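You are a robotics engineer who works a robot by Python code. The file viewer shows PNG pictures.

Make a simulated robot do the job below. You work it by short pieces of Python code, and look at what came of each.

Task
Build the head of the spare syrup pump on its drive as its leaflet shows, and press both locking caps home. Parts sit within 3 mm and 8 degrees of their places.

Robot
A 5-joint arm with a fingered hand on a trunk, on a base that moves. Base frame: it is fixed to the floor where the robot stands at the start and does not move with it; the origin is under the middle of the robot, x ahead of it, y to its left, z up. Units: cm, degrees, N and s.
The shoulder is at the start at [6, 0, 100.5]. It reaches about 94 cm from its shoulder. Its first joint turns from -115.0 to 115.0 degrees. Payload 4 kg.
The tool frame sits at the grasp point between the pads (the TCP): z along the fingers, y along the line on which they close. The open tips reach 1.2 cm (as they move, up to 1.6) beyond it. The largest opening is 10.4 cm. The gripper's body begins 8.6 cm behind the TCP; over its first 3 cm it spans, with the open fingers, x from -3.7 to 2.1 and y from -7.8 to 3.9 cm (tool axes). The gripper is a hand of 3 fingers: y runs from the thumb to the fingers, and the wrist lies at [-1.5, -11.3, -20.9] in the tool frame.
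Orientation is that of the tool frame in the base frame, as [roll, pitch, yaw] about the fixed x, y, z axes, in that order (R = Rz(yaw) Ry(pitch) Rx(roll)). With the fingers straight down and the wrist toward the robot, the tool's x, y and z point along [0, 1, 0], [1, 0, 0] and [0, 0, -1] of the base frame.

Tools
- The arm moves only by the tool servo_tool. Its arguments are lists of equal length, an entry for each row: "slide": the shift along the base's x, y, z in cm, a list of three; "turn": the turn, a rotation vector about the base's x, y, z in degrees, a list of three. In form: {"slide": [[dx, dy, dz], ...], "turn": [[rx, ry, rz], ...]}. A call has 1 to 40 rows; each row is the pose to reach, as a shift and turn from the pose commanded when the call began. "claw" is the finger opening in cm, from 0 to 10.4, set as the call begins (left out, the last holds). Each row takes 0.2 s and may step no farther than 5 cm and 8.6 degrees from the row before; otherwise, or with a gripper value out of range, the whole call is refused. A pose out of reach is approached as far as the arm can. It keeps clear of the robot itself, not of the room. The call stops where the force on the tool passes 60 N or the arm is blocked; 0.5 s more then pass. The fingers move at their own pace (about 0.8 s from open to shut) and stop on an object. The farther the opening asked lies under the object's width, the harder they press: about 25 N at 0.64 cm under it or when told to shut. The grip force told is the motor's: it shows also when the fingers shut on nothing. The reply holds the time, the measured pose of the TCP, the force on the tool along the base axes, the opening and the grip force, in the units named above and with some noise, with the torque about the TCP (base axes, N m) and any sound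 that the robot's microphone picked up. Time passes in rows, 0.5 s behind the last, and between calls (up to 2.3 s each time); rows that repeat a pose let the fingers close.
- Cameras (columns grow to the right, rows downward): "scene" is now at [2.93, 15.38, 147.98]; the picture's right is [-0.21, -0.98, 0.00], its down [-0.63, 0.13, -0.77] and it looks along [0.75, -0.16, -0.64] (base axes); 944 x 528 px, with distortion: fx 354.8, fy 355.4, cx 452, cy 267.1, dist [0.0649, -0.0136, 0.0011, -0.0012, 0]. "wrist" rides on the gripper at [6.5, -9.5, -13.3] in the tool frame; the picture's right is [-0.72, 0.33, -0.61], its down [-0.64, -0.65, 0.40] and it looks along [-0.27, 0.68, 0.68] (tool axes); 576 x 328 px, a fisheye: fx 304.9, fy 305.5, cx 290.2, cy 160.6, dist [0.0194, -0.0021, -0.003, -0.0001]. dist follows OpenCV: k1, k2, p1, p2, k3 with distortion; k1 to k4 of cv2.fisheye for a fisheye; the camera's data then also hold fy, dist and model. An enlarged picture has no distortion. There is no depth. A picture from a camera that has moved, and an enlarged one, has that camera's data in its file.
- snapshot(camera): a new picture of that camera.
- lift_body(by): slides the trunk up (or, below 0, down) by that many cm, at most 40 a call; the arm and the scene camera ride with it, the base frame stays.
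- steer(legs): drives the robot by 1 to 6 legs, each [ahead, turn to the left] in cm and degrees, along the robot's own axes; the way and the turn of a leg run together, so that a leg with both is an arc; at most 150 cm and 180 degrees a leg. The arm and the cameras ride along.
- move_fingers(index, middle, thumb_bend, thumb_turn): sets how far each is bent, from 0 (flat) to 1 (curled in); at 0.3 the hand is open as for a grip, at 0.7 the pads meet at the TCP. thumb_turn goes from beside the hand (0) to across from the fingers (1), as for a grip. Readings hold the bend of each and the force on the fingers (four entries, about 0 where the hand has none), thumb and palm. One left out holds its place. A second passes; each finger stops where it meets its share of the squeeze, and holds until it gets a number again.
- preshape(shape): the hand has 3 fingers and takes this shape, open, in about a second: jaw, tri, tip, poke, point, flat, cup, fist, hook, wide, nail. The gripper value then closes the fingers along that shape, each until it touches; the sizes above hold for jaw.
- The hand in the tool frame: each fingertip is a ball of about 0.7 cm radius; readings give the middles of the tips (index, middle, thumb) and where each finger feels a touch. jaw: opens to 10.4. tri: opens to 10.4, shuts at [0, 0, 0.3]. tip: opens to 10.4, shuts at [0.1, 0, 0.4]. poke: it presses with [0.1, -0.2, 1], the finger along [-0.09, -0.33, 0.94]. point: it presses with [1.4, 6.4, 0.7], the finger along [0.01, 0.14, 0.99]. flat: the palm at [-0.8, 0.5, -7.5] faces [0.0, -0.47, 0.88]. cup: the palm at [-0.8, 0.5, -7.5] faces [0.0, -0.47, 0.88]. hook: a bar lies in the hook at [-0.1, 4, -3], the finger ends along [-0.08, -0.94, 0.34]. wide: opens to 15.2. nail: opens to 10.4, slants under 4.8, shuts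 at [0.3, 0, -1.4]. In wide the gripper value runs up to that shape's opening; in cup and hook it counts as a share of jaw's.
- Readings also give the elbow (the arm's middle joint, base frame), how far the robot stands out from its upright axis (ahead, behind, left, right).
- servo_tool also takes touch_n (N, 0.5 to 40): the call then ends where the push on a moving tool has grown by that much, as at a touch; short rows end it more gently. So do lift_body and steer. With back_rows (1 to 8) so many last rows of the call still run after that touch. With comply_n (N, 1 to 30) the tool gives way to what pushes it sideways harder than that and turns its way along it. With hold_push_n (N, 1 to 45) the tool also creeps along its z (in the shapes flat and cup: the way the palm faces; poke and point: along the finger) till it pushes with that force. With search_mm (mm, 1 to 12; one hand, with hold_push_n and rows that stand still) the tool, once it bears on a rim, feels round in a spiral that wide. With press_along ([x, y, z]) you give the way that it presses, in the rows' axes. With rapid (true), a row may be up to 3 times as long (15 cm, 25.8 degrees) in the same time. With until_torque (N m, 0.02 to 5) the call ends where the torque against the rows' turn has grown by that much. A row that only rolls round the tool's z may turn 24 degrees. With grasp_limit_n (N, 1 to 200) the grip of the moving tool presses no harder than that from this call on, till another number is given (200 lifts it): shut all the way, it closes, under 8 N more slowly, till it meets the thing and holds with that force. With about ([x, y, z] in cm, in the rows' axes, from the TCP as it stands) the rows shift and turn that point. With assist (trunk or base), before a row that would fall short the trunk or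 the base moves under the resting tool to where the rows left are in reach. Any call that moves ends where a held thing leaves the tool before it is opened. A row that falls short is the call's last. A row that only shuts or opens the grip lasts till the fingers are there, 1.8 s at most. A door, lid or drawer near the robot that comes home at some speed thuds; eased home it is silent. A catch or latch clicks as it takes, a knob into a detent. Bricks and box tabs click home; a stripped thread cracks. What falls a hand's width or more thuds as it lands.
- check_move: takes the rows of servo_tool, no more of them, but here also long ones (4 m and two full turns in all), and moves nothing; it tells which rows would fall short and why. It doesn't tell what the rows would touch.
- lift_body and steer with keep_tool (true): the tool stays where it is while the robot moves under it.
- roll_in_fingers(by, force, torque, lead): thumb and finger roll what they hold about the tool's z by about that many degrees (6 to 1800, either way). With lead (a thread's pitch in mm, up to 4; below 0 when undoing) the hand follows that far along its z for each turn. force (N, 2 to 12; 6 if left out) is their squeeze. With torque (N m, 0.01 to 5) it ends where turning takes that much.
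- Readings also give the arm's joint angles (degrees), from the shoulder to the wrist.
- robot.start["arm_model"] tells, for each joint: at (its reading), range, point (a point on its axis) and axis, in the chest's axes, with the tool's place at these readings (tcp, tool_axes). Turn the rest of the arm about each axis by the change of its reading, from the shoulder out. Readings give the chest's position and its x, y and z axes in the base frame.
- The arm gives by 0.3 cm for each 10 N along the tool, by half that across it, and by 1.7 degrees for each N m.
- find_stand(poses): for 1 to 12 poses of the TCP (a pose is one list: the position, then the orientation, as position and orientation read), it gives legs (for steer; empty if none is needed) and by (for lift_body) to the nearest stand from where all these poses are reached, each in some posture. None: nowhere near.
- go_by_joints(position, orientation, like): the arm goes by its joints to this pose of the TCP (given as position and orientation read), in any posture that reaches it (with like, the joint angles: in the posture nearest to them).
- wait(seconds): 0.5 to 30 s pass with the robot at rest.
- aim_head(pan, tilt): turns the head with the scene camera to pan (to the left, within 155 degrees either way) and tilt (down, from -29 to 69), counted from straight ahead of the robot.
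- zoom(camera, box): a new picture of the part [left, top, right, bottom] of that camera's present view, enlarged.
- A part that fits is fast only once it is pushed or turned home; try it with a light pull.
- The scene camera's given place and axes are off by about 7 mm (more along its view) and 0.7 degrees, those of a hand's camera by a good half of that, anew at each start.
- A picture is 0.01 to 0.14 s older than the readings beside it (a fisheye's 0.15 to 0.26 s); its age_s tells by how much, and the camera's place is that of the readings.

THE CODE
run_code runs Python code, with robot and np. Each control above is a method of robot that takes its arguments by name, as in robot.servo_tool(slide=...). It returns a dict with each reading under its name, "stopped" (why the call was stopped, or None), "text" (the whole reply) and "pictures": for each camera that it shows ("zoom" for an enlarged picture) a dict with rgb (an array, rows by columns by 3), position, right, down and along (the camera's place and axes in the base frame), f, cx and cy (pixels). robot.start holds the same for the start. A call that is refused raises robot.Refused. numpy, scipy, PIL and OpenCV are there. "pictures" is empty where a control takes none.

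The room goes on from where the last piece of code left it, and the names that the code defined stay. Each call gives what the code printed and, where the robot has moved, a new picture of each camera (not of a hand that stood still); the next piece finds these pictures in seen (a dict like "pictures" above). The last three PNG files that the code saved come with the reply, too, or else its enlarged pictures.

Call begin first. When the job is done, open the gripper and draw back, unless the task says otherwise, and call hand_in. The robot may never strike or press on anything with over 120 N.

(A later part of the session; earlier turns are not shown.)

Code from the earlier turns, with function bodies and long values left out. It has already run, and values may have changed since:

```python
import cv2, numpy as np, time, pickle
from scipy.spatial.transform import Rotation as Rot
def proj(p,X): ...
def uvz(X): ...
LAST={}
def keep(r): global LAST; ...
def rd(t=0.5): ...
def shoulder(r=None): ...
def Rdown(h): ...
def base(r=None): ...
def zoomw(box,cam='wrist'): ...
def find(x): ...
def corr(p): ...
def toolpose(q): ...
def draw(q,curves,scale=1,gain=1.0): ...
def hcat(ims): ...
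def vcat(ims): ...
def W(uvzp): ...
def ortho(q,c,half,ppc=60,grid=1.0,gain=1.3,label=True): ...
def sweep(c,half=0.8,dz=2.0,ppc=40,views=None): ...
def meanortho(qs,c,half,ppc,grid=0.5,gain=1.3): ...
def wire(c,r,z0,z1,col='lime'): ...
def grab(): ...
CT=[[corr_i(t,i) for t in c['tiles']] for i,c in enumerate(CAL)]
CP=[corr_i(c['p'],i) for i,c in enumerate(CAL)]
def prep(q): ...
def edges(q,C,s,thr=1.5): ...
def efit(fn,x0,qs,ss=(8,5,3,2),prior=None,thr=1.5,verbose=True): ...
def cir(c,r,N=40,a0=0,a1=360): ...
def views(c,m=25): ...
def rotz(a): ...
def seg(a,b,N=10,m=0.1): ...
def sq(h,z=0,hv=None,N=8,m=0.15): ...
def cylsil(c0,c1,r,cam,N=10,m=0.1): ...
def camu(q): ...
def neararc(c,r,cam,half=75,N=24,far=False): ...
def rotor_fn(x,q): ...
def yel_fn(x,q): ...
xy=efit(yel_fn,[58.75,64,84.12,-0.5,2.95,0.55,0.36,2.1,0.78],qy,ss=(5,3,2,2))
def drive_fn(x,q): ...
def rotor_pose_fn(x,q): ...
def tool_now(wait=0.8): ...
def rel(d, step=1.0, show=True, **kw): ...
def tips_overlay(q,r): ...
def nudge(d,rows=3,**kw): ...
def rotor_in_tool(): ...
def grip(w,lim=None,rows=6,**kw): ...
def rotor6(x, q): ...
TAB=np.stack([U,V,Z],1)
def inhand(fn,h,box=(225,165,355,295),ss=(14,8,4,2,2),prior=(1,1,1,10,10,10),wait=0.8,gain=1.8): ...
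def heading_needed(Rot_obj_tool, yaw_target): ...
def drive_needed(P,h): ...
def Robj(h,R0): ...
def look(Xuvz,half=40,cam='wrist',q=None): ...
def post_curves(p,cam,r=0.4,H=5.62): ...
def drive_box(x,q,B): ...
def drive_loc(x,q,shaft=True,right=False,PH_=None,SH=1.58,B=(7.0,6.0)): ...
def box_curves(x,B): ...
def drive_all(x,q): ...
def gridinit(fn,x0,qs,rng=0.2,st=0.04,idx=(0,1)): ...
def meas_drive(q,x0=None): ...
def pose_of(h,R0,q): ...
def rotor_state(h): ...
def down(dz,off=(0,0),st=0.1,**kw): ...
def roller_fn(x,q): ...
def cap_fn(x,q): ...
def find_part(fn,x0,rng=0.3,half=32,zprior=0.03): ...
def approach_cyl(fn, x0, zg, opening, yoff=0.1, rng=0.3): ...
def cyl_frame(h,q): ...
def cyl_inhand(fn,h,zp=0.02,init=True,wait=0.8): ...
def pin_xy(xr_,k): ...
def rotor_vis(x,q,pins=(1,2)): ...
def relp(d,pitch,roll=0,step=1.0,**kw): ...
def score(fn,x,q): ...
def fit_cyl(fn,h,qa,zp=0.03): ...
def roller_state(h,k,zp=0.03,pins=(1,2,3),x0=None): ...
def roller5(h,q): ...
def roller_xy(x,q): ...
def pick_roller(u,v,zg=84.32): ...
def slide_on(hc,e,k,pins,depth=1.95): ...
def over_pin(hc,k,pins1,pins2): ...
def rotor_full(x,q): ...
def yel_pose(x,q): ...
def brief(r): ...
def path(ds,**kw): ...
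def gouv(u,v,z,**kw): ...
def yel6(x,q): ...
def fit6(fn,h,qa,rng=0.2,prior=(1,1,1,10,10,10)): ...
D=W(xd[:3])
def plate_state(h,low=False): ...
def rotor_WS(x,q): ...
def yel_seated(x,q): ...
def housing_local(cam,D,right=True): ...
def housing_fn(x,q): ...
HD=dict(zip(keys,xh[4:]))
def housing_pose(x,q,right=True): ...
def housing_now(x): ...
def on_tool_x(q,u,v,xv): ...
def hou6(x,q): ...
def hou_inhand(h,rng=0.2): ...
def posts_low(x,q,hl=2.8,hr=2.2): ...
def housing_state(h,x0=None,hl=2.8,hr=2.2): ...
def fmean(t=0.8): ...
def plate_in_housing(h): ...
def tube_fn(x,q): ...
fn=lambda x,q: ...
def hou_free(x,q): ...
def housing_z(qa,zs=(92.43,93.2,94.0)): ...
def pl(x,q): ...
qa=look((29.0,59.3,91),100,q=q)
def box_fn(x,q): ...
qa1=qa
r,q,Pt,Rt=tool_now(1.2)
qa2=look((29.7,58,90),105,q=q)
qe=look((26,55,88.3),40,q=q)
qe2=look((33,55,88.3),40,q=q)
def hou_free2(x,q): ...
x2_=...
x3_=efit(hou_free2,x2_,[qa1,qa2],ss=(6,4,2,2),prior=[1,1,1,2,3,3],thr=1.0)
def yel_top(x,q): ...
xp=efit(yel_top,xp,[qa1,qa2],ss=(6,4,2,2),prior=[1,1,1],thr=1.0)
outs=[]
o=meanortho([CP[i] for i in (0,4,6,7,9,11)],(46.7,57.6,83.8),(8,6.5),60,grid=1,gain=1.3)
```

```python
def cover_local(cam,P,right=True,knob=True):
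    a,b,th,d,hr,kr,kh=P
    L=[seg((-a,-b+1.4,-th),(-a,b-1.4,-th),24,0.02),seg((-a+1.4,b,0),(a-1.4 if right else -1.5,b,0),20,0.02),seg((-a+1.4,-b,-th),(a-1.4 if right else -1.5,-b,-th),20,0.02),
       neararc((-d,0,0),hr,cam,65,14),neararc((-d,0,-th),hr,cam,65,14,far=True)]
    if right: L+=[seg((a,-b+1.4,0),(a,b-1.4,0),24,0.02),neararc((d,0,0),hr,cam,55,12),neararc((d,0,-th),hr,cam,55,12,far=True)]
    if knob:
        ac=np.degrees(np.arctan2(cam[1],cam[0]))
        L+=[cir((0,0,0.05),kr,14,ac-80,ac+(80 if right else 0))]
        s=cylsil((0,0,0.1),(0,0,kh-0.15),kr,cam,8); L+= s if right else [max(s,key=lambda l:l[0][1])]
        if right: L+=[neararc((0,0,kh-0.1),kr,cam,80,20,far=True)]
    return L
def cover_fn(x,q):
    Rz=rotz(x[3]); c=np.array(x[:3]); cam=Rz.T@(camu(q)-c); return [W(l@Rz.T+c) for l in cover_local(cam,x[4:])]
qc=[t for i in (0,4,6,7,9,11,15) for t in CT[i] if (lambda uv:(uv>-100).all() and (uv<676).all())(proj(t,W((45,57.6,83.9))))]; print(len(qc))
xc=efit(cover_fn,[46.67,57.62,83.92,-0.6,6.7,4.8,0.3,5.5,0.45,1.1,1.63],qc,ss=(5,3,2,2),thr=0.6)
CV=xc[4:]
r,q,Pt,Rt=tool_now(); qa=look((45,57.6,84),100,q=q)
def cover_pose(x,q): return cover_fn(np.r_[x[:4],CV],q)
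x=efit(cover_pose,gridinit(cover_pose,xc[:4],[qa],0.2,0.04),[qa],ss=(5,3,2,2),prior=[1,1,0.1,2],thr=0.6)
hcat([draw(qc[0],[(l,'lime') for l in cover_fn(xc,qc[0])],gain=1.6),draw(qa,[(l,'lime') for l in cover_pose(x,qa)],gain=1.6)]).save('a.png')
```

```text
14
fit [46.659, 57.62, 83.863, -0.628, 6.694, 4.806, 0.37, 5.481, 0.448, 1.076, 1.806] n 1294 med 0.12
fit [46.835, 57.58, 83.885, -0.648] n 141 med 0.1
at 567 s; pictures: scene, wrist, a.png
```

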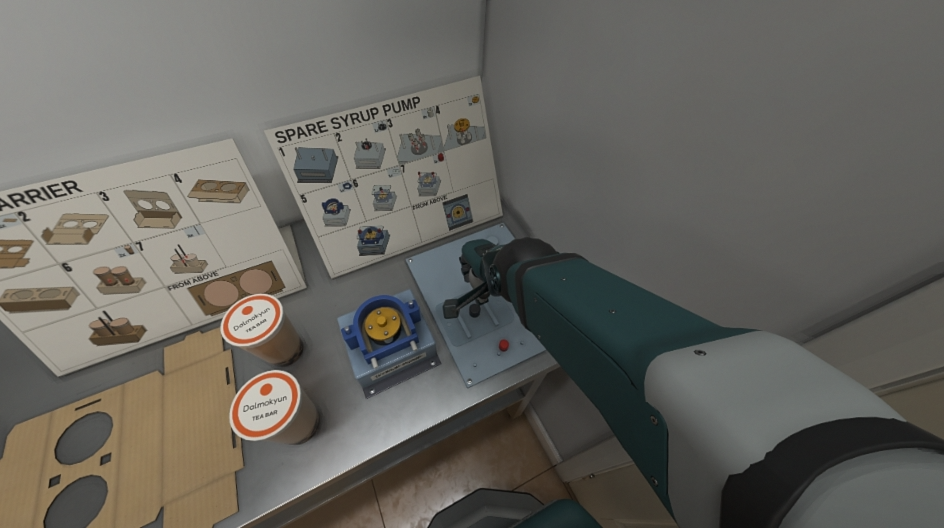

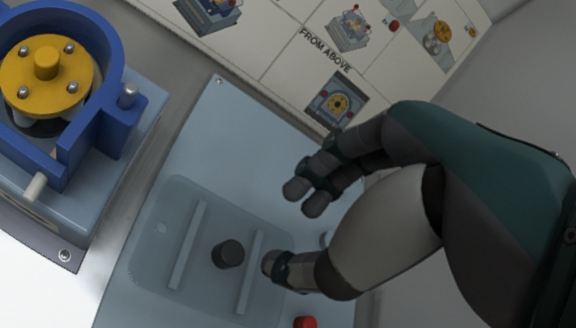

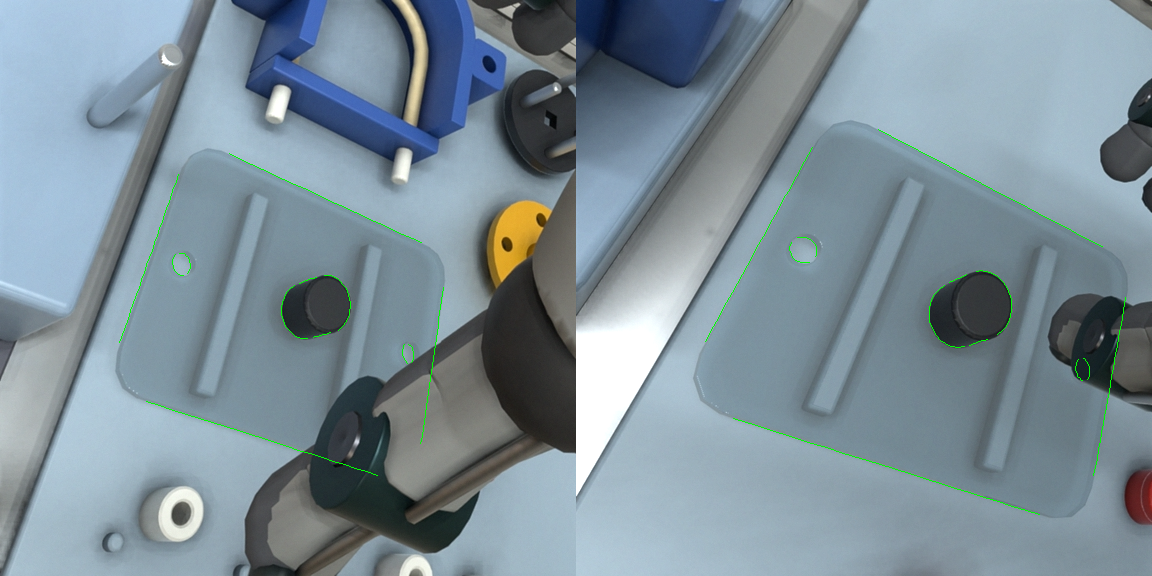

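```python
CVBOX=(120,110,338,328)
def cover_now(x):
    r,q,Pt,Rt=tool_now(); qa=corr(zoomw(CVBOX))
    def fn(x,q):
        Rz=rotz(x[3]); c=np.array(x[:3]); cam=Rz.T@(camu(q)-c); return [W(l@Rz.T+c) for l in cover_local(cam,CV,False)]
    x=efit(fn,gridinit(fn,x,[qa],0.2,0.04),[qa],ss=(5,3,2,2),prior=[1,1,0.3,2],thr=0.6)
    h=Rt.T@(W(x[:3])-Pt); print('cover in tool',h)
    draw(qa,[(l,'lime') for l in fn(x,qa)]+tips_overlay(qa,r),gain=1.5).save('a.png')
    return x,h,Pt,Rt
tgt=W(x[:3])-Rt@np.array([0,0.03,0]); tgt[2]=87.5; r=rel(uvz(tgt-Pt),step=1.0,touch_n=3)
x,h,Pt,Rt=cover_now(x)
tgt=W(x[:3])-Rt@np.array([0,0.03,0]); tgt[2]=x[2]+1.45; d=uvz(tgt-Pt)
r=down(-d[2],off=d[:2],st=0.2,touch_n=3)
for i in range(3):
    x,h,Pt,Rt=cover_now(x)
    tgt=W(x[:3])-Rt@np.array([0,0.03,0]); tgt[2]=x[2]+1.38; d=uvz(tgt-Pt)
    if np.hypot(d[0],d[1])<0.08 and abs(d[2])<0.1 or i==2: break
    nudge(d,touch_n=3)
```

```text
t 569.5 uvz [46.47 57.28 87.37] ori [180.0, -0.2, 115.6] F [-0.4, -0.6, 0.7] T [-0.01, 0.02, 0.02] w 3.46 g 0.0 
fit [46.687, 57.744, 83.933, -0.52] n 109 med 0.1
cover in tool [-0.1   0.24  3.56]
t 573.0 uvz [46.6  57.61 85.36] ori [180.0, -0.1, 115.3] F [-0.4, -0.4, -0.3] T [-0.01, -0.02, -0.02] w 3.46 g 0.1 
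fit [46.881, 57.782, 83.842, -0.681] n 94 med 0.13
cover in tool [-0.02 -0.11  1.43]
fit [46.775, 57.649, 83.783, -0.67] n 106 med 0.14
cover in tool [ 0.05 -0.    1.42]
at 575 s; pictures: scene, wrist, a.png
```

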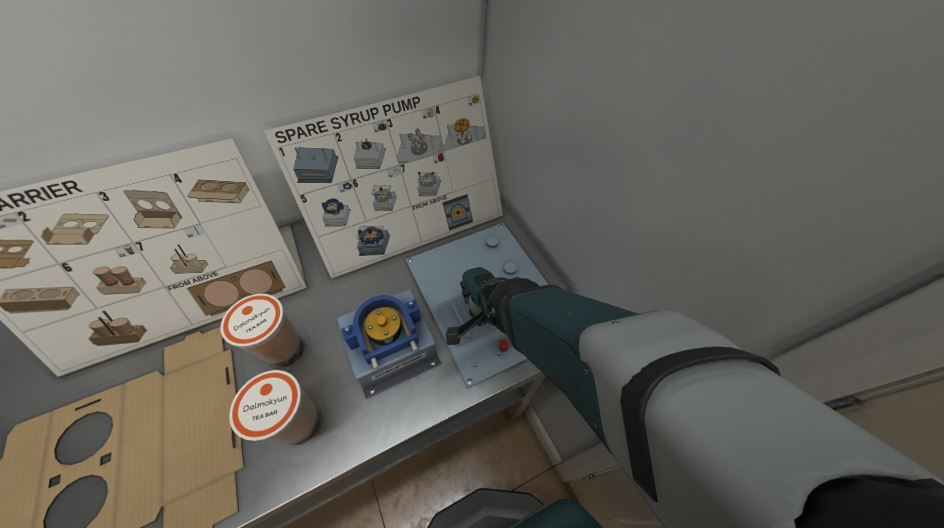

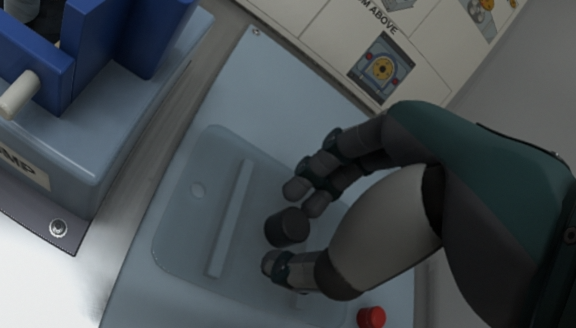

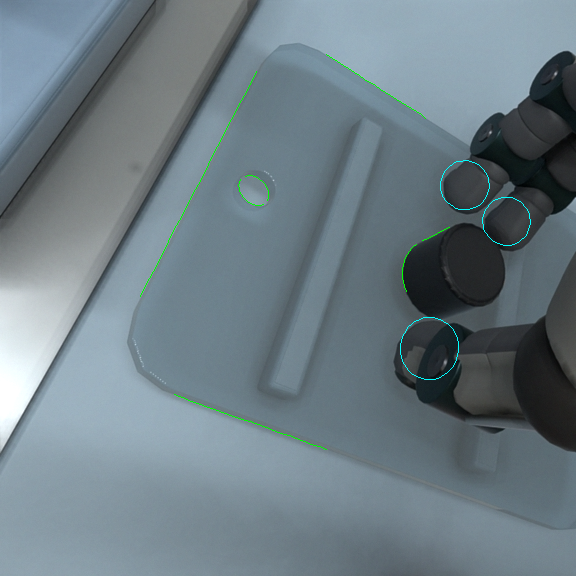

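```python
COV0=Rt.T@TAB@rotz(x[3]); hv=np.r_[h,0,0,0]
def cov6(x,q):
    Pt,Rt=toolpose(q); R=Rt@Robj(x,COV0); c=Pt+Rt@x[:3]; cam=R.T@(q['position']-c)
    L=cover_local(cam,CV,False); a,b,th=CV[:3]
    L[2]=seg((-a+1.4,-b,-th),(a-1.6,-b,-th),36,0.02); L[1]=seg((-a+1.4,b,0),(-0.3,b,0),22,0.02)
    return [l@R.T+c for l in L]
def fit_cov(h,qa,rng=0.12,yaws=(0,)):
    best=None
    for dy in yaws:
        h0=np.array(h,float); h0[5]+=dy
        h1=efit(cov6,gridinit(cov6,h0,[qa],rng,0.04),[qa],ss=(10,6,4,2,2),prior=(1,1,0.3,5,5,10),thr=0.5,verbose=False); s=score(cov6,h1,qa)
        if best is None or s>best[0]: best=(s,h1)
    return best[1]
def cov_inhand(h,rng=0.12,yaws=(0,)):
    r=rd(0.8); qa=corr(zoomw(CVBOX)); h=fit_cov(h,qa,rng,yaws); c,R,yaw,tilt=pose_of(h,COV0,qa)
    print('h',h,'c',c,'yaw',round(yaw,2),'tilt',tilt,r.get('touch'),r['finger forces'])
    return h,qa,draw(qa,[(l,'lime') for l in cov6(h,qa)],gain=1.6)
r=grip(0,12)
hv1,qa,o1=cov_inhand(hv,0.32,(-4,-2,0,2,4))
r=rel((0,0,2.0),step=0.4)
hv2,qa,o2=cov_inhand(hv1,0.16,(-1.5,0,1.5)); hcat([o1,o2]).save('a.png')
```

```text
t 577.3 uvz [46.73 57.56 85.26] ori [180.0, -0.1, 115.3] F [0.8, -0.7, -0.1] T [0.0, -0.01, 0.0] w 1.2 g 8.7 ('mean', [0.22, 0.1, 0.11])
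  tips [[0.92, 1.25, 0.37], [-0.88, 1.06, 0.43], [-0.01, -1.72, 0.31]] ff [4.7, 4.2, 0.0, 0.0, 8.4, 0.1]
h [ 0.11 -0.18  1.44 -0.03  0.19 -1.53] c [46.7  57.5  83.78] yaw 0.85 tilt [ 0.18 -0.09] [[0.7, 0.81, 0.31], [-0.46, 0.9, 0.4], [0.03, -1.2, 0.27]] [4.6, 4.1, 0.0, 0.0, 8.4, 0.0]
t 579.6 uvz [46.7  57.59 87.24] ori [-180.0, 0.1, 115.9] F [-0.2, -1.0, -0.4] T [0.02, 0.03, 0.0] w 1.27 g 12.2 
h [ 0.09 -0.15  1.43  0.09  0.    0.18] c [46.56 57.45 85.94] yaw -0.6 tilt [-0.15  0.08] [[0.67, 0.92, 0.38], [-0.61, 0.76, 0.35], [-0.01, -1.13, 0.39]] [6.1, 5.4, 0.1, 0.0, 11.8, 0.0]
at 580 s; pictures: scene, wrist, a.png
```

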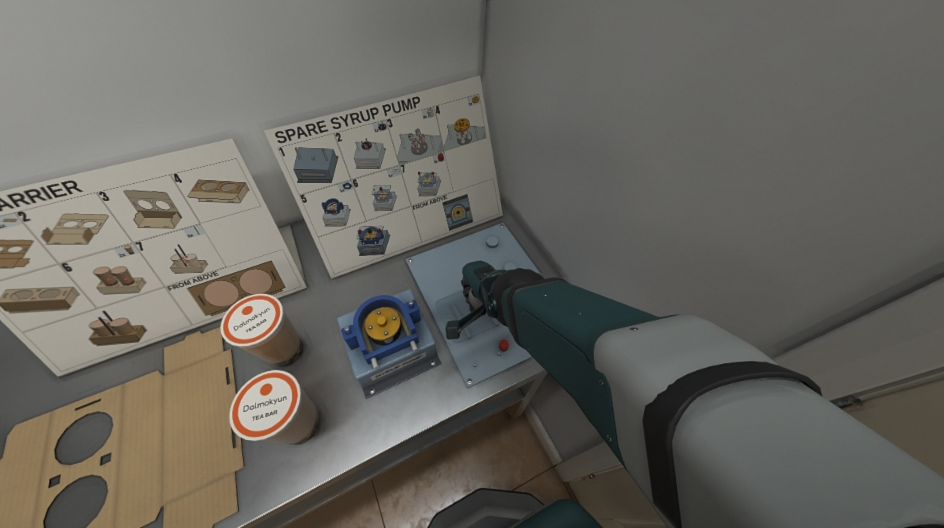

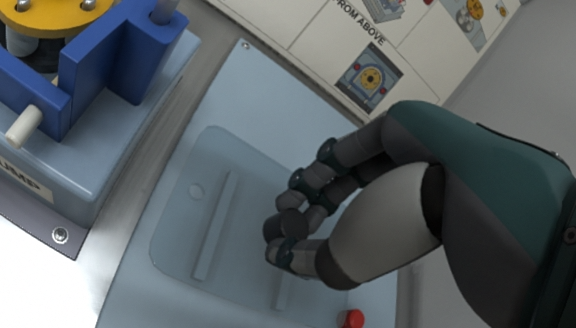

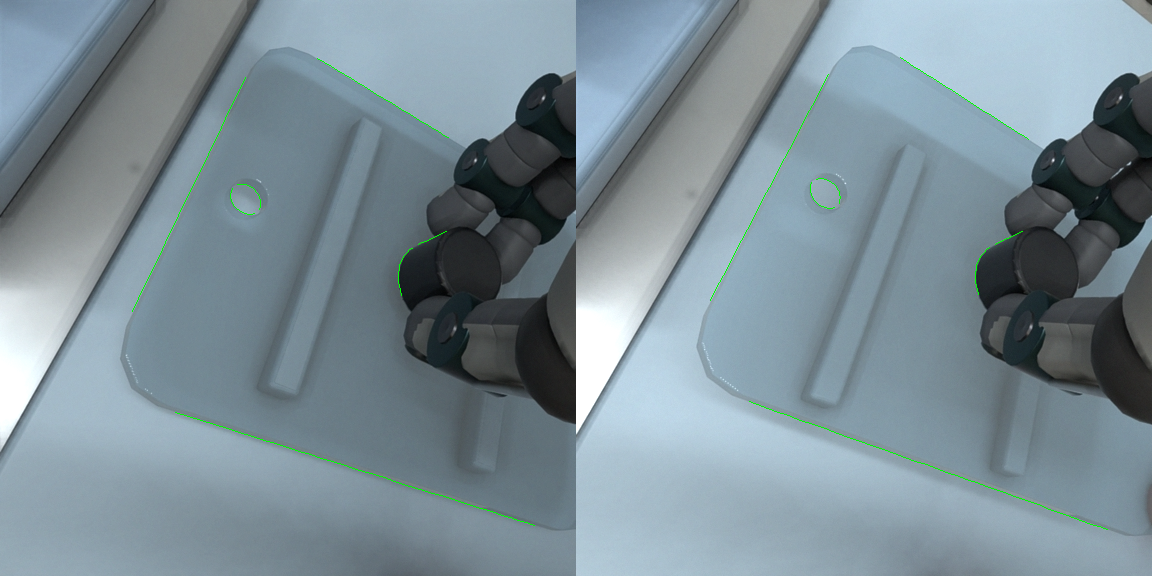

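```python
r=rel((0,0,12),step=1.2)
hv2,qa,o2=cov_inhand(hv2,0.12,(-1.5,0,1.5))
hn=heading_needed(Robj(hv2,COV0),-0.62); Rn=Rdown(hn).as_matrix(); PtD=D-Rn@np.r_[hv2[:2],0]; d=drive_needed(PtD,hn); print(hn,d,uvz(PtD))
r=brief(robot.steer(legs=[[float(d),0]])); print(base(),uvz(shoulder()),drive_needed(PtD,hn))
Pt_=uvz(PtD)
r=gouv(Pt_[0],Pt_[1],99,step=1)
r=gouv(Pt_[0],Pt_[1],97.0,touch_n=3)
def assy(x,q):
    # housing top edges and the posts' free ends; x = housing top centre, yaw
    Rz=rotz(x[3]); c=np.array(x[:3]); cam=Rz.T@(camu(q)-c); L=housing_local(None,HD,False)
    L=[L[i] for i in (1,2,3,4,5,6,7,8)]; L[0]=cir((0,0,-0.03),HD['Ro'],24,105,160); L[6]=cir((0,0,-0.03),HD['Ri'],24,105,178)
    return [W(l@Rz.T+c) for l in L]
def post_top(x,q):
    p=np.array(x[:3]); cam=camu(q)
    return [W(l) for l in cylsil(p-[0,0,1.2],p-[0,0,0.2],0.395,cam,10,0.02)+[neararc(p-[0,0,0.12],0.395,cam,75,14,far=True)]]
def cover_state(h):
    r,q,Pt,Rt=tool_now(); qa=corr(zoomw(CVBOX)); h=fit_cov(h,qa,0.08,(-1,0,1))
    xa=efit(assy,gridinit(assy,[29.73,59.75,92.52,-0.75],[qa],0.2,0.04),[qa],ss=(6,4,2,2),prior=[1,1,0.15,1],thr=0.8)
    ql=look((24.24,59.85,93.5),24,q=q); p0=xa[:3]+rotz(xa[3])@[-5.49,0,1.33]
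    pl_=efit(post_top,gridinit(post_top,p0,[ql],0.12,0.02),[ql],ss=(5,3,2),prior=[1,1,0.01],thr=0.8,verbose=False)
    c,R,yaw,tilt=pose_of(h,COV0,qa); E=[c+R@[sg*5.485,0,-CV[2]]-(pl_+rotz(-0.62)@[(sg+1)*5.49,0,0]) for sg in(-1,1)]
    print('hole - post top L',E[0],'R',E[1],'yaw',round(yaw+0.62,2),'tilt',tilt,'F',r['contact_force'],'post in housing',pl_-p0)
    hcat([draw(qa,[(l,'lime') for l in cov6(h,qa)]+[(l,'red') for l in assy(xa,qa)],gain=1.5),draw(ql,[(l,'lime') for l in cov6(h,ql)]+[(l,'red') for l in post_top(pl_,ql)],gain=1.5)]).save('a.png')
    return h,(E[0]+E[1])/2,yaw+0.62,tilt
hv3,e,dy,tilt=cover_state(hv2)
```

```text
t 582.8 uvz [46.8  57.44 99.13] ori [180.0, 0.1, 115.6] F [-0.5, 0.8, -0.4] T [-0.02, 0.01, 0.02] w 1.27 g 11.5 
h [ 0.08 -0.14  1.45  0.05  0.01  0.17] c [46.64 57.41 97.84] yaw -0.55 tilt [-0.19  0.03] [[0.67, 0.96, 0.4], [-0.57, 0.69, 0.35], [-0.02, -1.12, 0.28]] [6.2, 5.6, 0.1, 0.1, 11.7, 0.0]
25.58976059877284 -17.269539377733892 [29.84 59.91 88.03]
t 585.4 uvz [29.86 57.59 99.17] ori [-179.9, 0.1, 115.6] F [0.1, -0.3, -0.5] T [0.01, 0.02, 0.04] w 1.28 g 11.7 
[ 14.47   6.13 -52.8 ] [ 20.56   6.04 100.52] -0.5416534616956634
t 587.0 uvz [29.91 59.91 98.97] ori [-179.9, 0.1, 116.1] F [-0.8, -0.1, -0.8] T [-0.01, -0.03, 0.03] w 1.28 g 11.3 
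t 588.6 uvz [30.13 60.17 97.21] ori [-179.9, 0.1, 116.1] F [0.7, -0.9, -0.2] T [0.0, 0.02, 0.04] w 1.28 g 12.0 
fit [29.767, 59.791, 92.379, -0.663] n 84 med 0.3
hole - post top L [0.18 0.07 1.65] R [0.17 0.32 1.62] yaw 1.3 tilt [0.17 0.04] F [0.1, -0.2, -0.3] post in housing [0.03 0.04 0.  ]
at 589 s; pictures: scene, wrist, a.png
```

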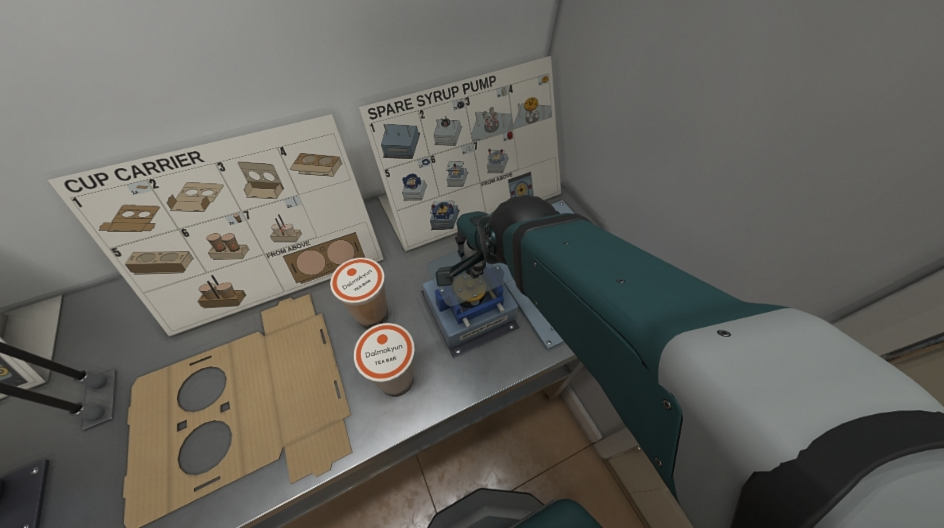

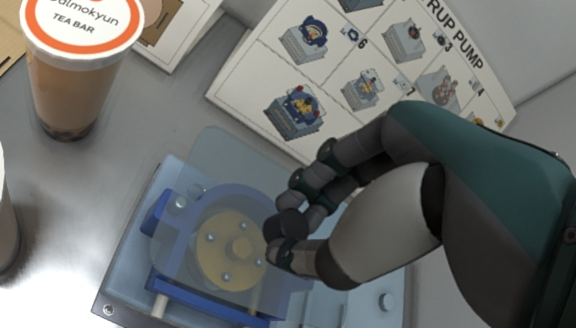

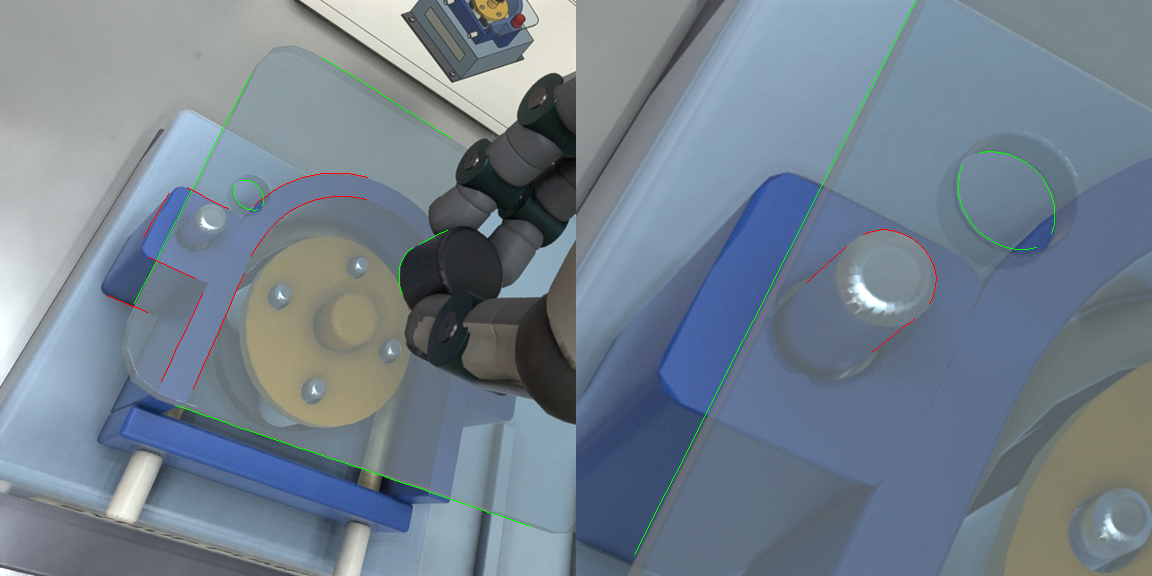

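```python
r=brief(robot.steer(legs=[[-1.0,0]])); print(base(),uvz(shoulder()))
r=gouv(Pt_[0],Pt_[1],97.0)
hv3,e,dy,tilt=cover_state(hv3)
r=path([(-e[0],-e[1],-(e[2]-0.45)*t) for t in np.linspace(0.25,1,4)],touch_n=3)
hv3,e,dy,tilt=cover_state(hv3)
```

```text
t 590.2 uvz [29.11 60.12 97.39] ori [-180.0, 0.0, 116.1] F [-0.6, 0.4, -0.4] T [0.03, -0.03, 0.02] w 1.28 g 12.0 
[ 13.18   5.94 -52.7 ] [ 19.5    6.17 100.53]
t 591.4 uvz [29.75 59.93 96.92] ori [-179.8, 0.0, 115.2] F [0.5, 0.0, -0.2] T [0.01, 0.01, -0.01] w 1.28 g 11.8 
fit [29.763, 59.896, 92.574, -0.594] n 74 med 0.2
hole - post top L [-0.08 -0.01  1.37] R [-0.09  0.05  1.34] yaw 0.32 tilt [ 0.15 -0.12] F [0.7, -0.6, -0.4] post in housing [0.03 0.05 0.  ]
t 593.3 uvz [29.9  59.83 96.05] ori [-179.8, 0.1, 115.1] F [0.0, -0.6, -0.3] T [-0.01, 0.01, 0.02] w 1.28 g 11.7 
fit [29.706, 59.678, 92.356, -0.738] n 82 med 0.22
hole - post top L [ 0.11 -0.04  0.41] R [ 0.1  -0.01  0.41] yaw 0.17 tilt [ 0.01 -0.09] F [-0.6, -0.1, -0.9] post in housing [0.04 0.05 0.  ]
at 594 s; pictures: scene, wrist, a.png
```

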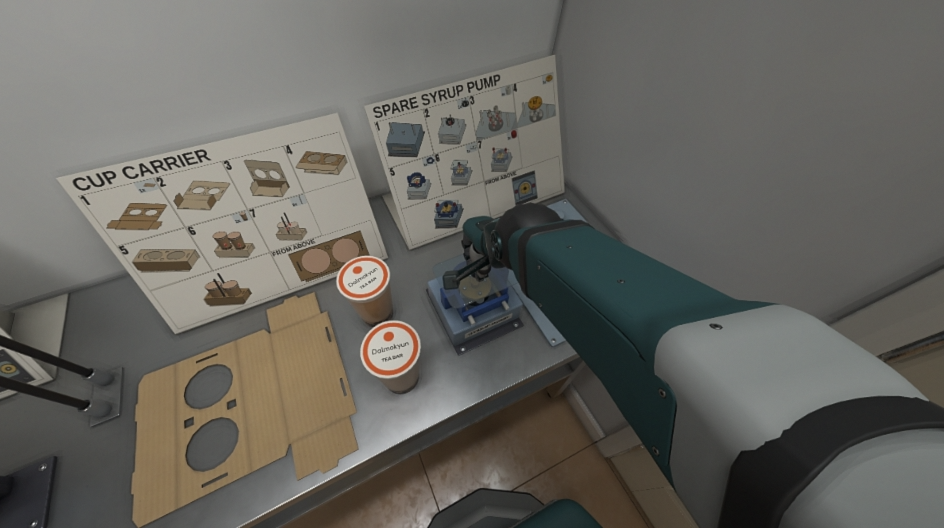

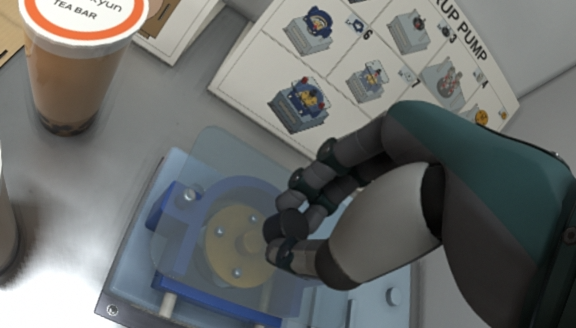

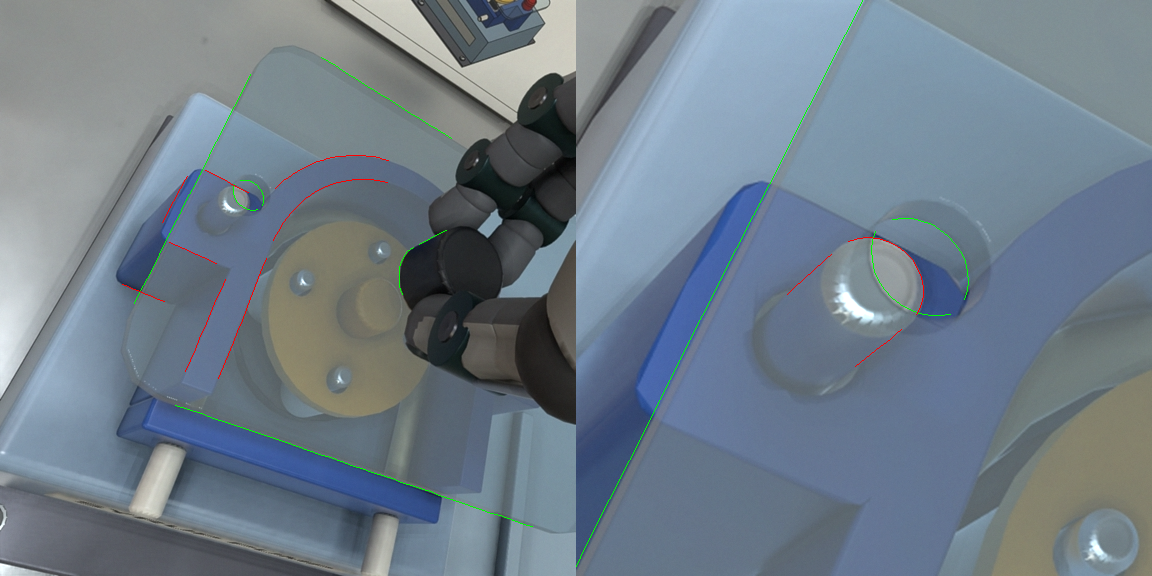

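```python
nudge((-e[0],-e[1],-0.15),touch_n=3); hv3,e,dy,tilt=cover_state(hv3)
if np.hypot(e[0],e[1])<0.1:
    r=down(e[2]+1.55,off=(-e[0]*0.7,-e[1]*0.7),st=0.07,touch_n=3)
    hv3,e,dy,tilt=cover_state(hv3)
```

```text
fit [29.757, 59.779, 92.481, -0.656] n 82 med 0.23
hole - post top L [-0.08 -0.22  0.37] R [-0.09  0.11  0.21] yaw 1.73 tilt [0.84 0.51] F [-0.3, -0.1, -0.3] post in housing [0.04 0.05 0.  ]
at 596 s; pictures: scene, wrist, a.png
```

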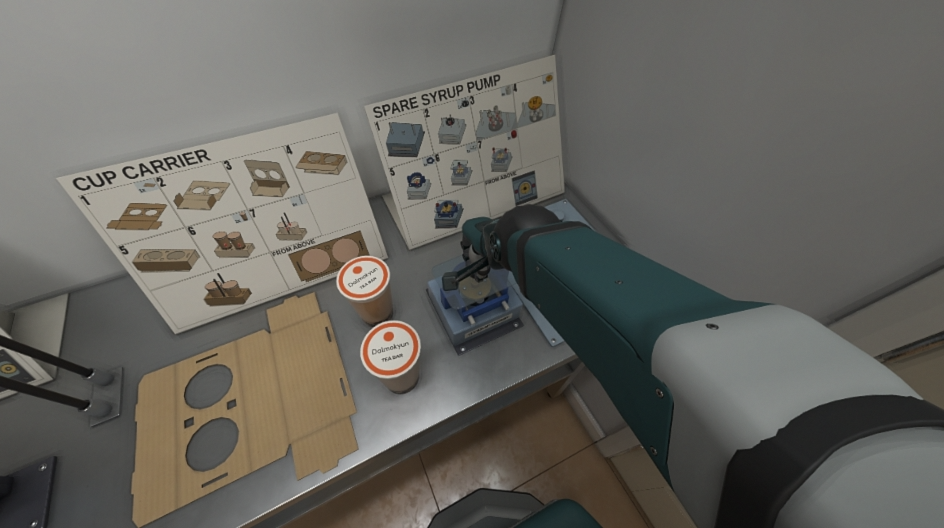

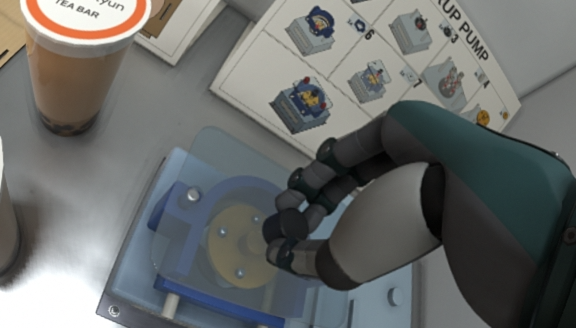

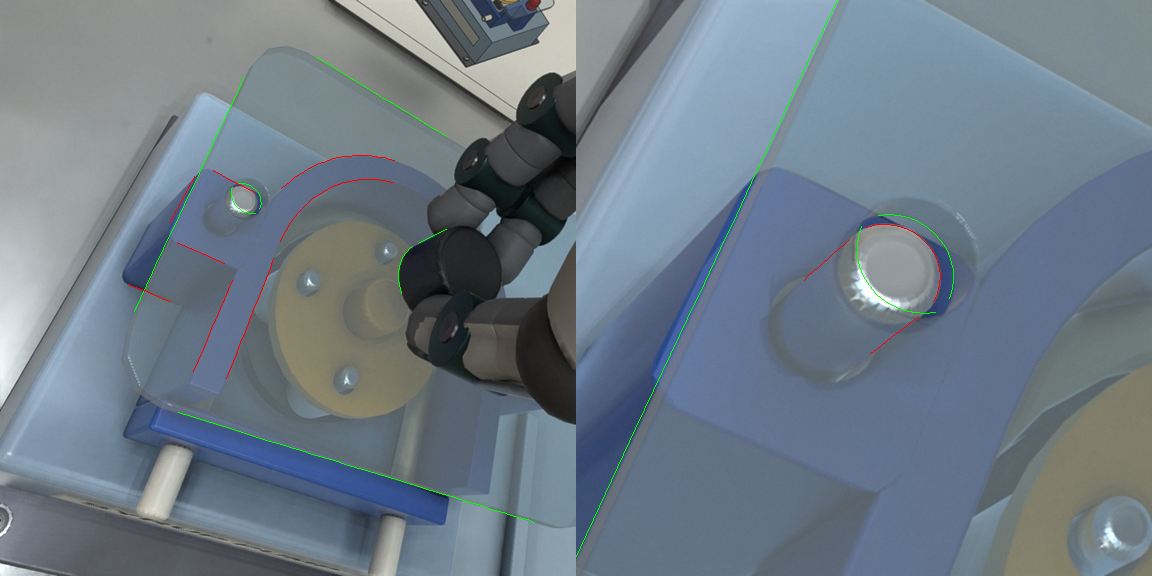

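```python
nudge((0.08,0.05,0.3))
def quick(h):
    qa=corr(zoomw(CVBOX)); h=fit_cov(h,qa,0.04,(-1,0,1)); print('  h',h,LAST['fingertips'],LAST['finger forces'],LAST['grasp_force']); return h
for i in range(4):
    rd(1.0); hv3=quick(hv3)
for i in range(3):
    nudge((0,0,0.0)); rd(0.5); hv3=quick(hv3)
```

```text
h [ 0.06 -0.16  1.45  0.72 -1.79  0.5 ] [[0.76, 1.28, 0.5], [-0.97, 0.97, 0.29], [0.06, -1.65, 0.35]] [5.9, 6.3, 0.1, 0.1, 11.8, 0.0] 11.8
  h [ 0.06 -0.15  1.44  0.3  -0.87 -1.26] [[0.95, 1.32, 0.47], [-1.03, 1.12, 0.39], [0.01, -1.73, 0.32]] [5.8, 6.5, 0.0, 0.0, 12.4, 0.0] 12.4
  h [ 0.06 -0.15  1.44  0.29 -0.9  -1.25] [[0.95, 1.32, 0.47], [-1.03, 1.12, 0.39], [0.01, -1.73, 0.32]] [5.7, 6.4, 0.1, 0.1, 12.5, 0.1] 12.0
  h [ 0.06 -0.15  1.44  0.32 -0.89 -1.25] [[0.95, 1.32, 0.47], [-1.03, 1.12, 0.39], [0.01, -1.73, 0.32]] [5.8, 6.5, 0.0, 0.0, 12.4, 0.1] 11.8
  h [ 0.05 -0.15  1.45  0.28 -0.9  -1.24] [[0.95, 1.32, 0.47], [-1.03, 1.12, 0.39], [0.01, -1.73, 0.32]] [5.8, 6.4, 0.0, 0.0, 12.4, 0.0] 11.8
  h [ 0.05 -0.15  1.44  0.33 -0.84 -1.25] [[0.95, 1.32, 0.47], [-1.03, 1.12, 0.39], [0.01, -1.73, 0.32]] [5.7, 6.4, 0.0, 0.0, 12.3, 0.0] 11.7
  h [ 0.19 -0.17  1.44  0.2   1.24 -2.05] [[0.95, 1.32, 0.47], [-0.77, 1.05, 0.32], [0.12, -1.69, 0.33]] [8.1, 9.7, 0.0, 0.1, 13.2, 0.1] 11.6
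at 604 s; pictures: scene, wrist, 999_zoom.png, 1002_zoom.png, 1005_zoom.png
```

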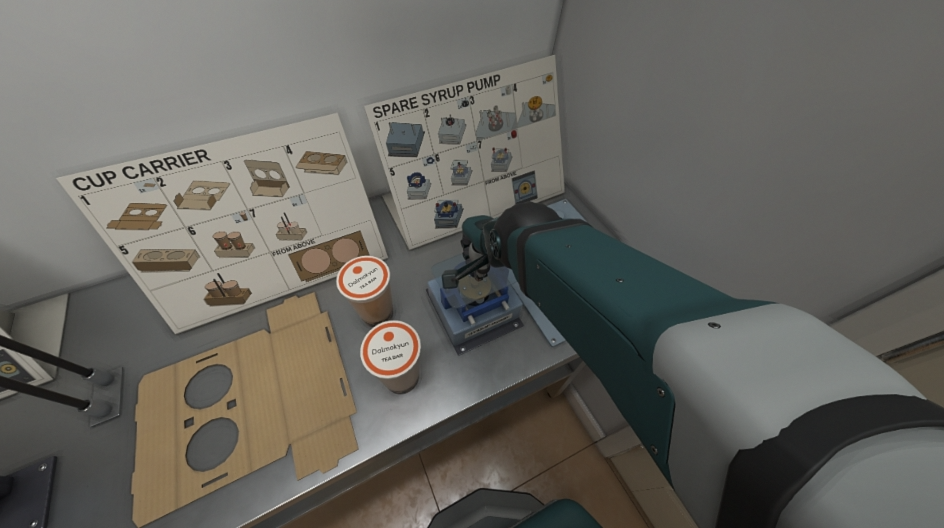

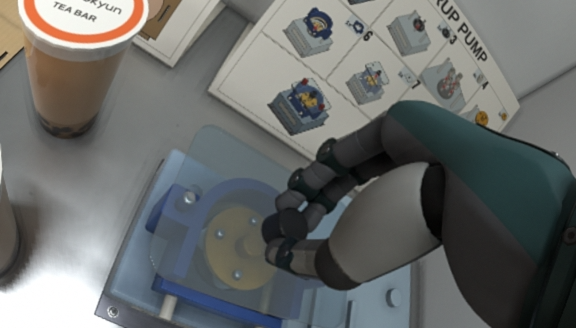

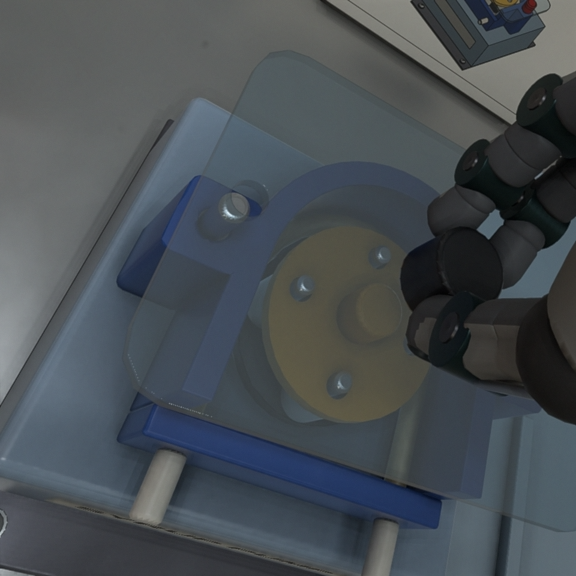

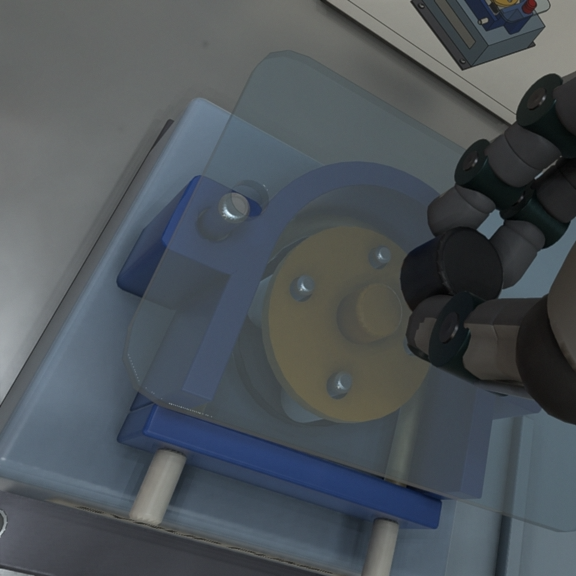

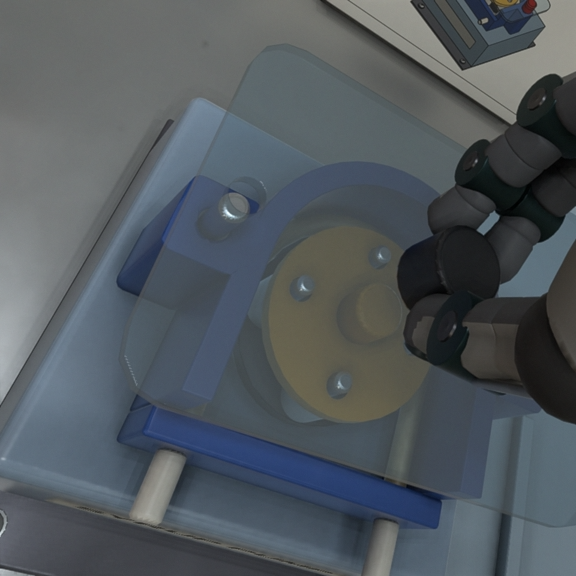

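```python
def cover_state(h,wait=0.6):
    r,q,Pt,Rt=tool_now(wait); qa=corr(zoomw(CVBOX)); h=fit_cov(h,qa,0.12,(-1.5,0,1.5))
    xa=efit(assy,gridinit(assy,[29.73,59.75,92.5,-0.68],[qa],0.2,0.04),[qa],ss=(6,4,2,2),prior=[1,1,0.15,1],thr=0.8,verbose=False)
    ql=look((24.24,59.85,93.5),24,q=q); p0=xa[:3]+rotz(xa[3])@[-5.49,0,1.33]+[0.035,0.05,0]
    c,R,yaw,tilt=pose_of(h,COV0,qa); E=[c+R@[sg*5.485,0,-CV[2]]-(p0+rotz(-0.62)@[(sg+1)*5.49,0,0]) for sg in(-1,1)]
    print('h',h,'L',E[0],'R',E[1],'yaw',round(yaw+0.62,2),'tilt',tilt,'F',r['contact_force'])
    hcat([draw(qa,[(l,'lime') for l in cov6(h,qa)]+[(l,'red') for l in assy(xa,qa)],gain=1.5),draw(ql,[(l,'lime') for l in cov6(h,ql)]+[(l,'red') for l in post_top(p0,ql)],gain=1.5)]).save('a.png')
    return h,(E[0]+E[1])/2,yaw+0.62,E
for it in range(7):
    hv3,e,dy,E=cover_state(hv3)
    worst=max(np.hypot(*E[0][:2]),np.hypot(*E[1][:2])); zmin=min(E[0][2],E[1][2])
    if worst<0.125 and zmin<0.6:
        r=down(e[2]+1.55,off=(-e[0]*0.7,-e[1]*0.7),st=0.1,touch_n=3)
        hv3,e,dy,E=cover_state(hv3); break
    if abs(dy)>1.1:
        P=uvz(LAST['position']); nudge((0,0,max(0,0.8-zmin)))
        brief(robot.steer(legs=[[float(-dy*0.8),0]])); gouv(P[0]-e[0],P[1]-e[1],P[2]+0.55-zmin)
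    else:
        nudge((-e[0]*0.85,-e[1]*0.85,(0.3-zmin)*0.8),touch_n=3)
```

```text
h [ 0.19 -0.17  1.44  0.22  1.32 -2.07] L [-0.09 -0.09  0.62] R [-0.1   0.27  0.4 ] yaw 1.87 tilt [ 1.13 -0.  ] F [-1.3, -0.5, -0.8]
t 606.1 uvz [28.44 59.91 96.38] ori [-179.8, -0.1, 115.1] F [0.0, -0.3, -1.1] T [0.01, 0.04, -0.02] w 1.23 g 12.1 
t 607.3 uvz [29.87 59.91 96.38] ori [-179.8, 0.0, 113.6] F [0.3, 0.1, -0.8] T [0.04, -0.01, 0.02] w 1.23 g 12.2 
h [ 0.19 -0.17  1.45  0.19  1.34 -2.04] L [0.03 0.05 0.92] R [0.02 0.07 0.71] yaw 0.1 tilt [ 1.08 -0.15] F [-0.4, -0.9, -0.3]
h [ 0.18 -0.17  1.45  0.64  1.21 -1.69] L [0.12 0.09 0.55] R [0.11 0.07 0.37] yaw -0.12 tilt [0.96 0.53] F [-0.2, 0.5, -0.7]
h [ 0.15 -0.14  1.48  1.76  0.05  0.37] L [0.06 0.26 0.41] R [ 0.04 -0.15  0.39] yaw -2.1 tilt [0.23 1.8 ] F [-0.2, -0.7, -1.1]
t 612.3 uvz [31.51 60.01 96.34] ori [-179.9, 0.0, 113.6] F [-0.5, 0.4, -1.0] T [-0.01, 0.02, 0.05] w 1.12 g 12.0 
t 613.6 uvz [29.89 59.57 96.15] ori [-179.9, 0.1, 115.1] F [0.9, 0.2, -1.6] T [-0.03, -0.03, 0.02] w 1.12 g 12.5 
h [ 0.1  -0.14  1.47  1.44 -0.63 -1.16] L [ 0.08 -0.34  0.32] R [ 0.07 -0.16  0.43] yaw 0.91 tilt [-0.56  1.54] F [-0.4, 0.0, -0.8]
h [ 0.1  -0.14  1.47  1.46 -0.55 -1.19] L [ 0.12 -0.11  0.4 ] R [0.11 0.06 0.49] yaw 0.86 tilt [-0.47  1.59] F [0.2, -0.4, -0.6]
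h [ 0.09 -0.14  1.48  1.4  -0.62 -1.15] L [ 0.03 -0.05  0.27] R [0.02 0.12 0.35] yaw 0.88 tilt [-0.42  1.49] F [-0.3, -0.1, -0.8]
t 621.9 uvz [29.7  59.91 94.36] ori [180.0, 0.0, 115.2] F [-1.3, 0.3, 1.2] T [0.0, -0.04, 0.03] w 1.25 g 12.2 
   !! ["stopped in row 19: the force on the tool changed by as much as was asked; the commanded pose now lies on the row's line, as far along as the tool got"]
h [ 0.13 -0.17  1.45 -0.51 -0.29 -0.22] L [-0.1  -0.03 -1.3 ] R [-0.11 -0.02 -1.22] yaw 0.06 tilt [-0.43 -0.52] F [0.3, -1.1, 1.4]
at 622 s; pictures: scene, wrist, a.png
```

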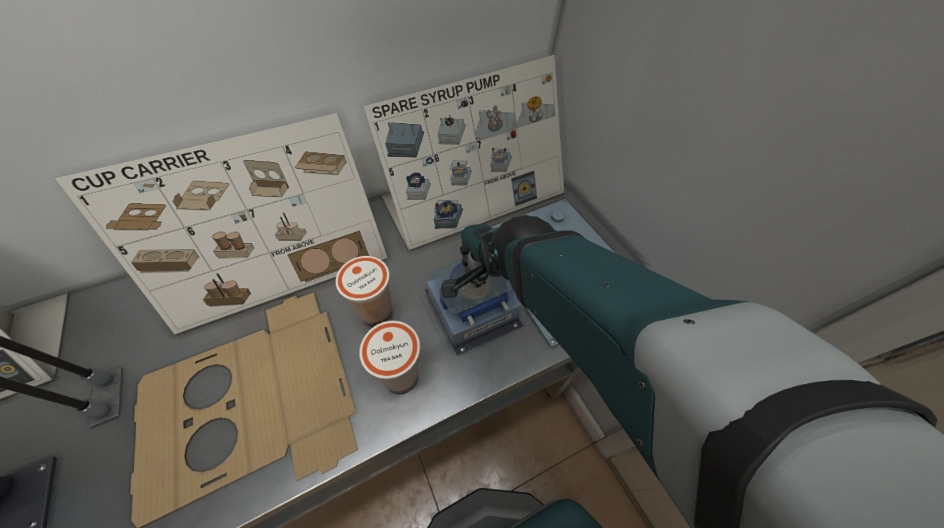

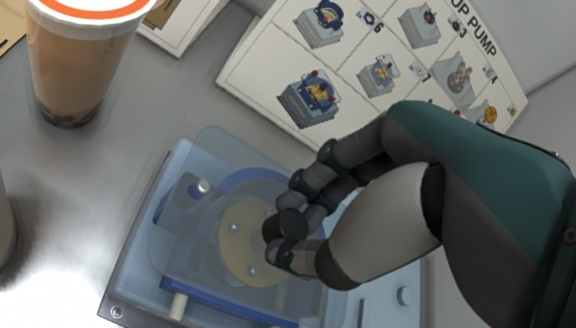

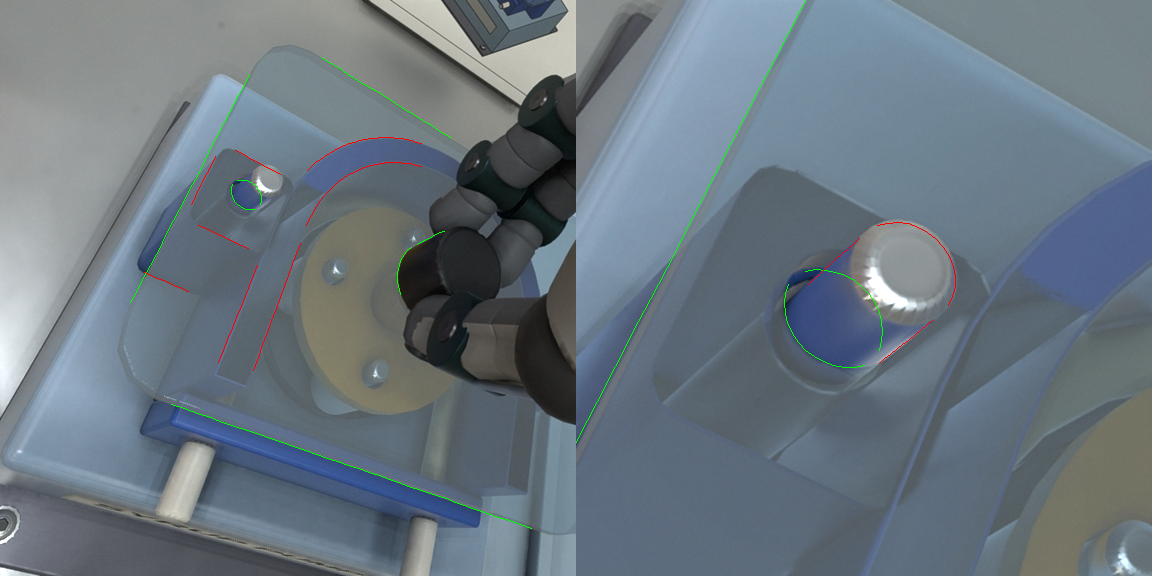

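```python
r=nudge((0,0,0.04))
r=grip(3.6)
r=rel((0,0,4),step=0.8)
r=gouv(36,58,101)
r,q,Pt,Rt=tool_now(1.2)
qa=look((29.7,59.5,92.5),100,q=q); ql=look((24.24,59.85,93.3),24,q=q); qr=look((35.2,59.75,93.3),24,q=q)
hcat([draw(z_,[],gain=1.4) for z_ in (qa,ql,qr)]).save('a.png')
```

```text
t 625.3 uvz [29.72 59.92 94.37] ori [180.0, -0.1, 115.2] F [0.3, -0.8, -0.6] T [0.04, -0.03, 0.01] w 3.73 g 0.0 ('mean', [-0.08, -0.11, -0.17])
  tips [[0.76, 2.54, 0.44], [-0.91, 2.49, 0.38], [-0.04, -2.67, 0.34]] ff [0.1, 0.0, 0.0, 0.0, 0.0, 0.0]
t 626.8 uvz [29.76 60.07 98.34] ori [180.0, -0.1, 115.2] F [-0.2, -0.1, 0.9] T [-0.01, 0.0, -0.03] w 3.73 g 0.1 
t 628.3 uvz [ 35.72  57.82 100.97] ori [179.9, -0.2, 108.3] F [0.3, 0.0, -0.3] T [0.01, -0.01, 0.0] w 3.73 g 0.2
at 629 s; pictures: scene, wrist, a.png
```

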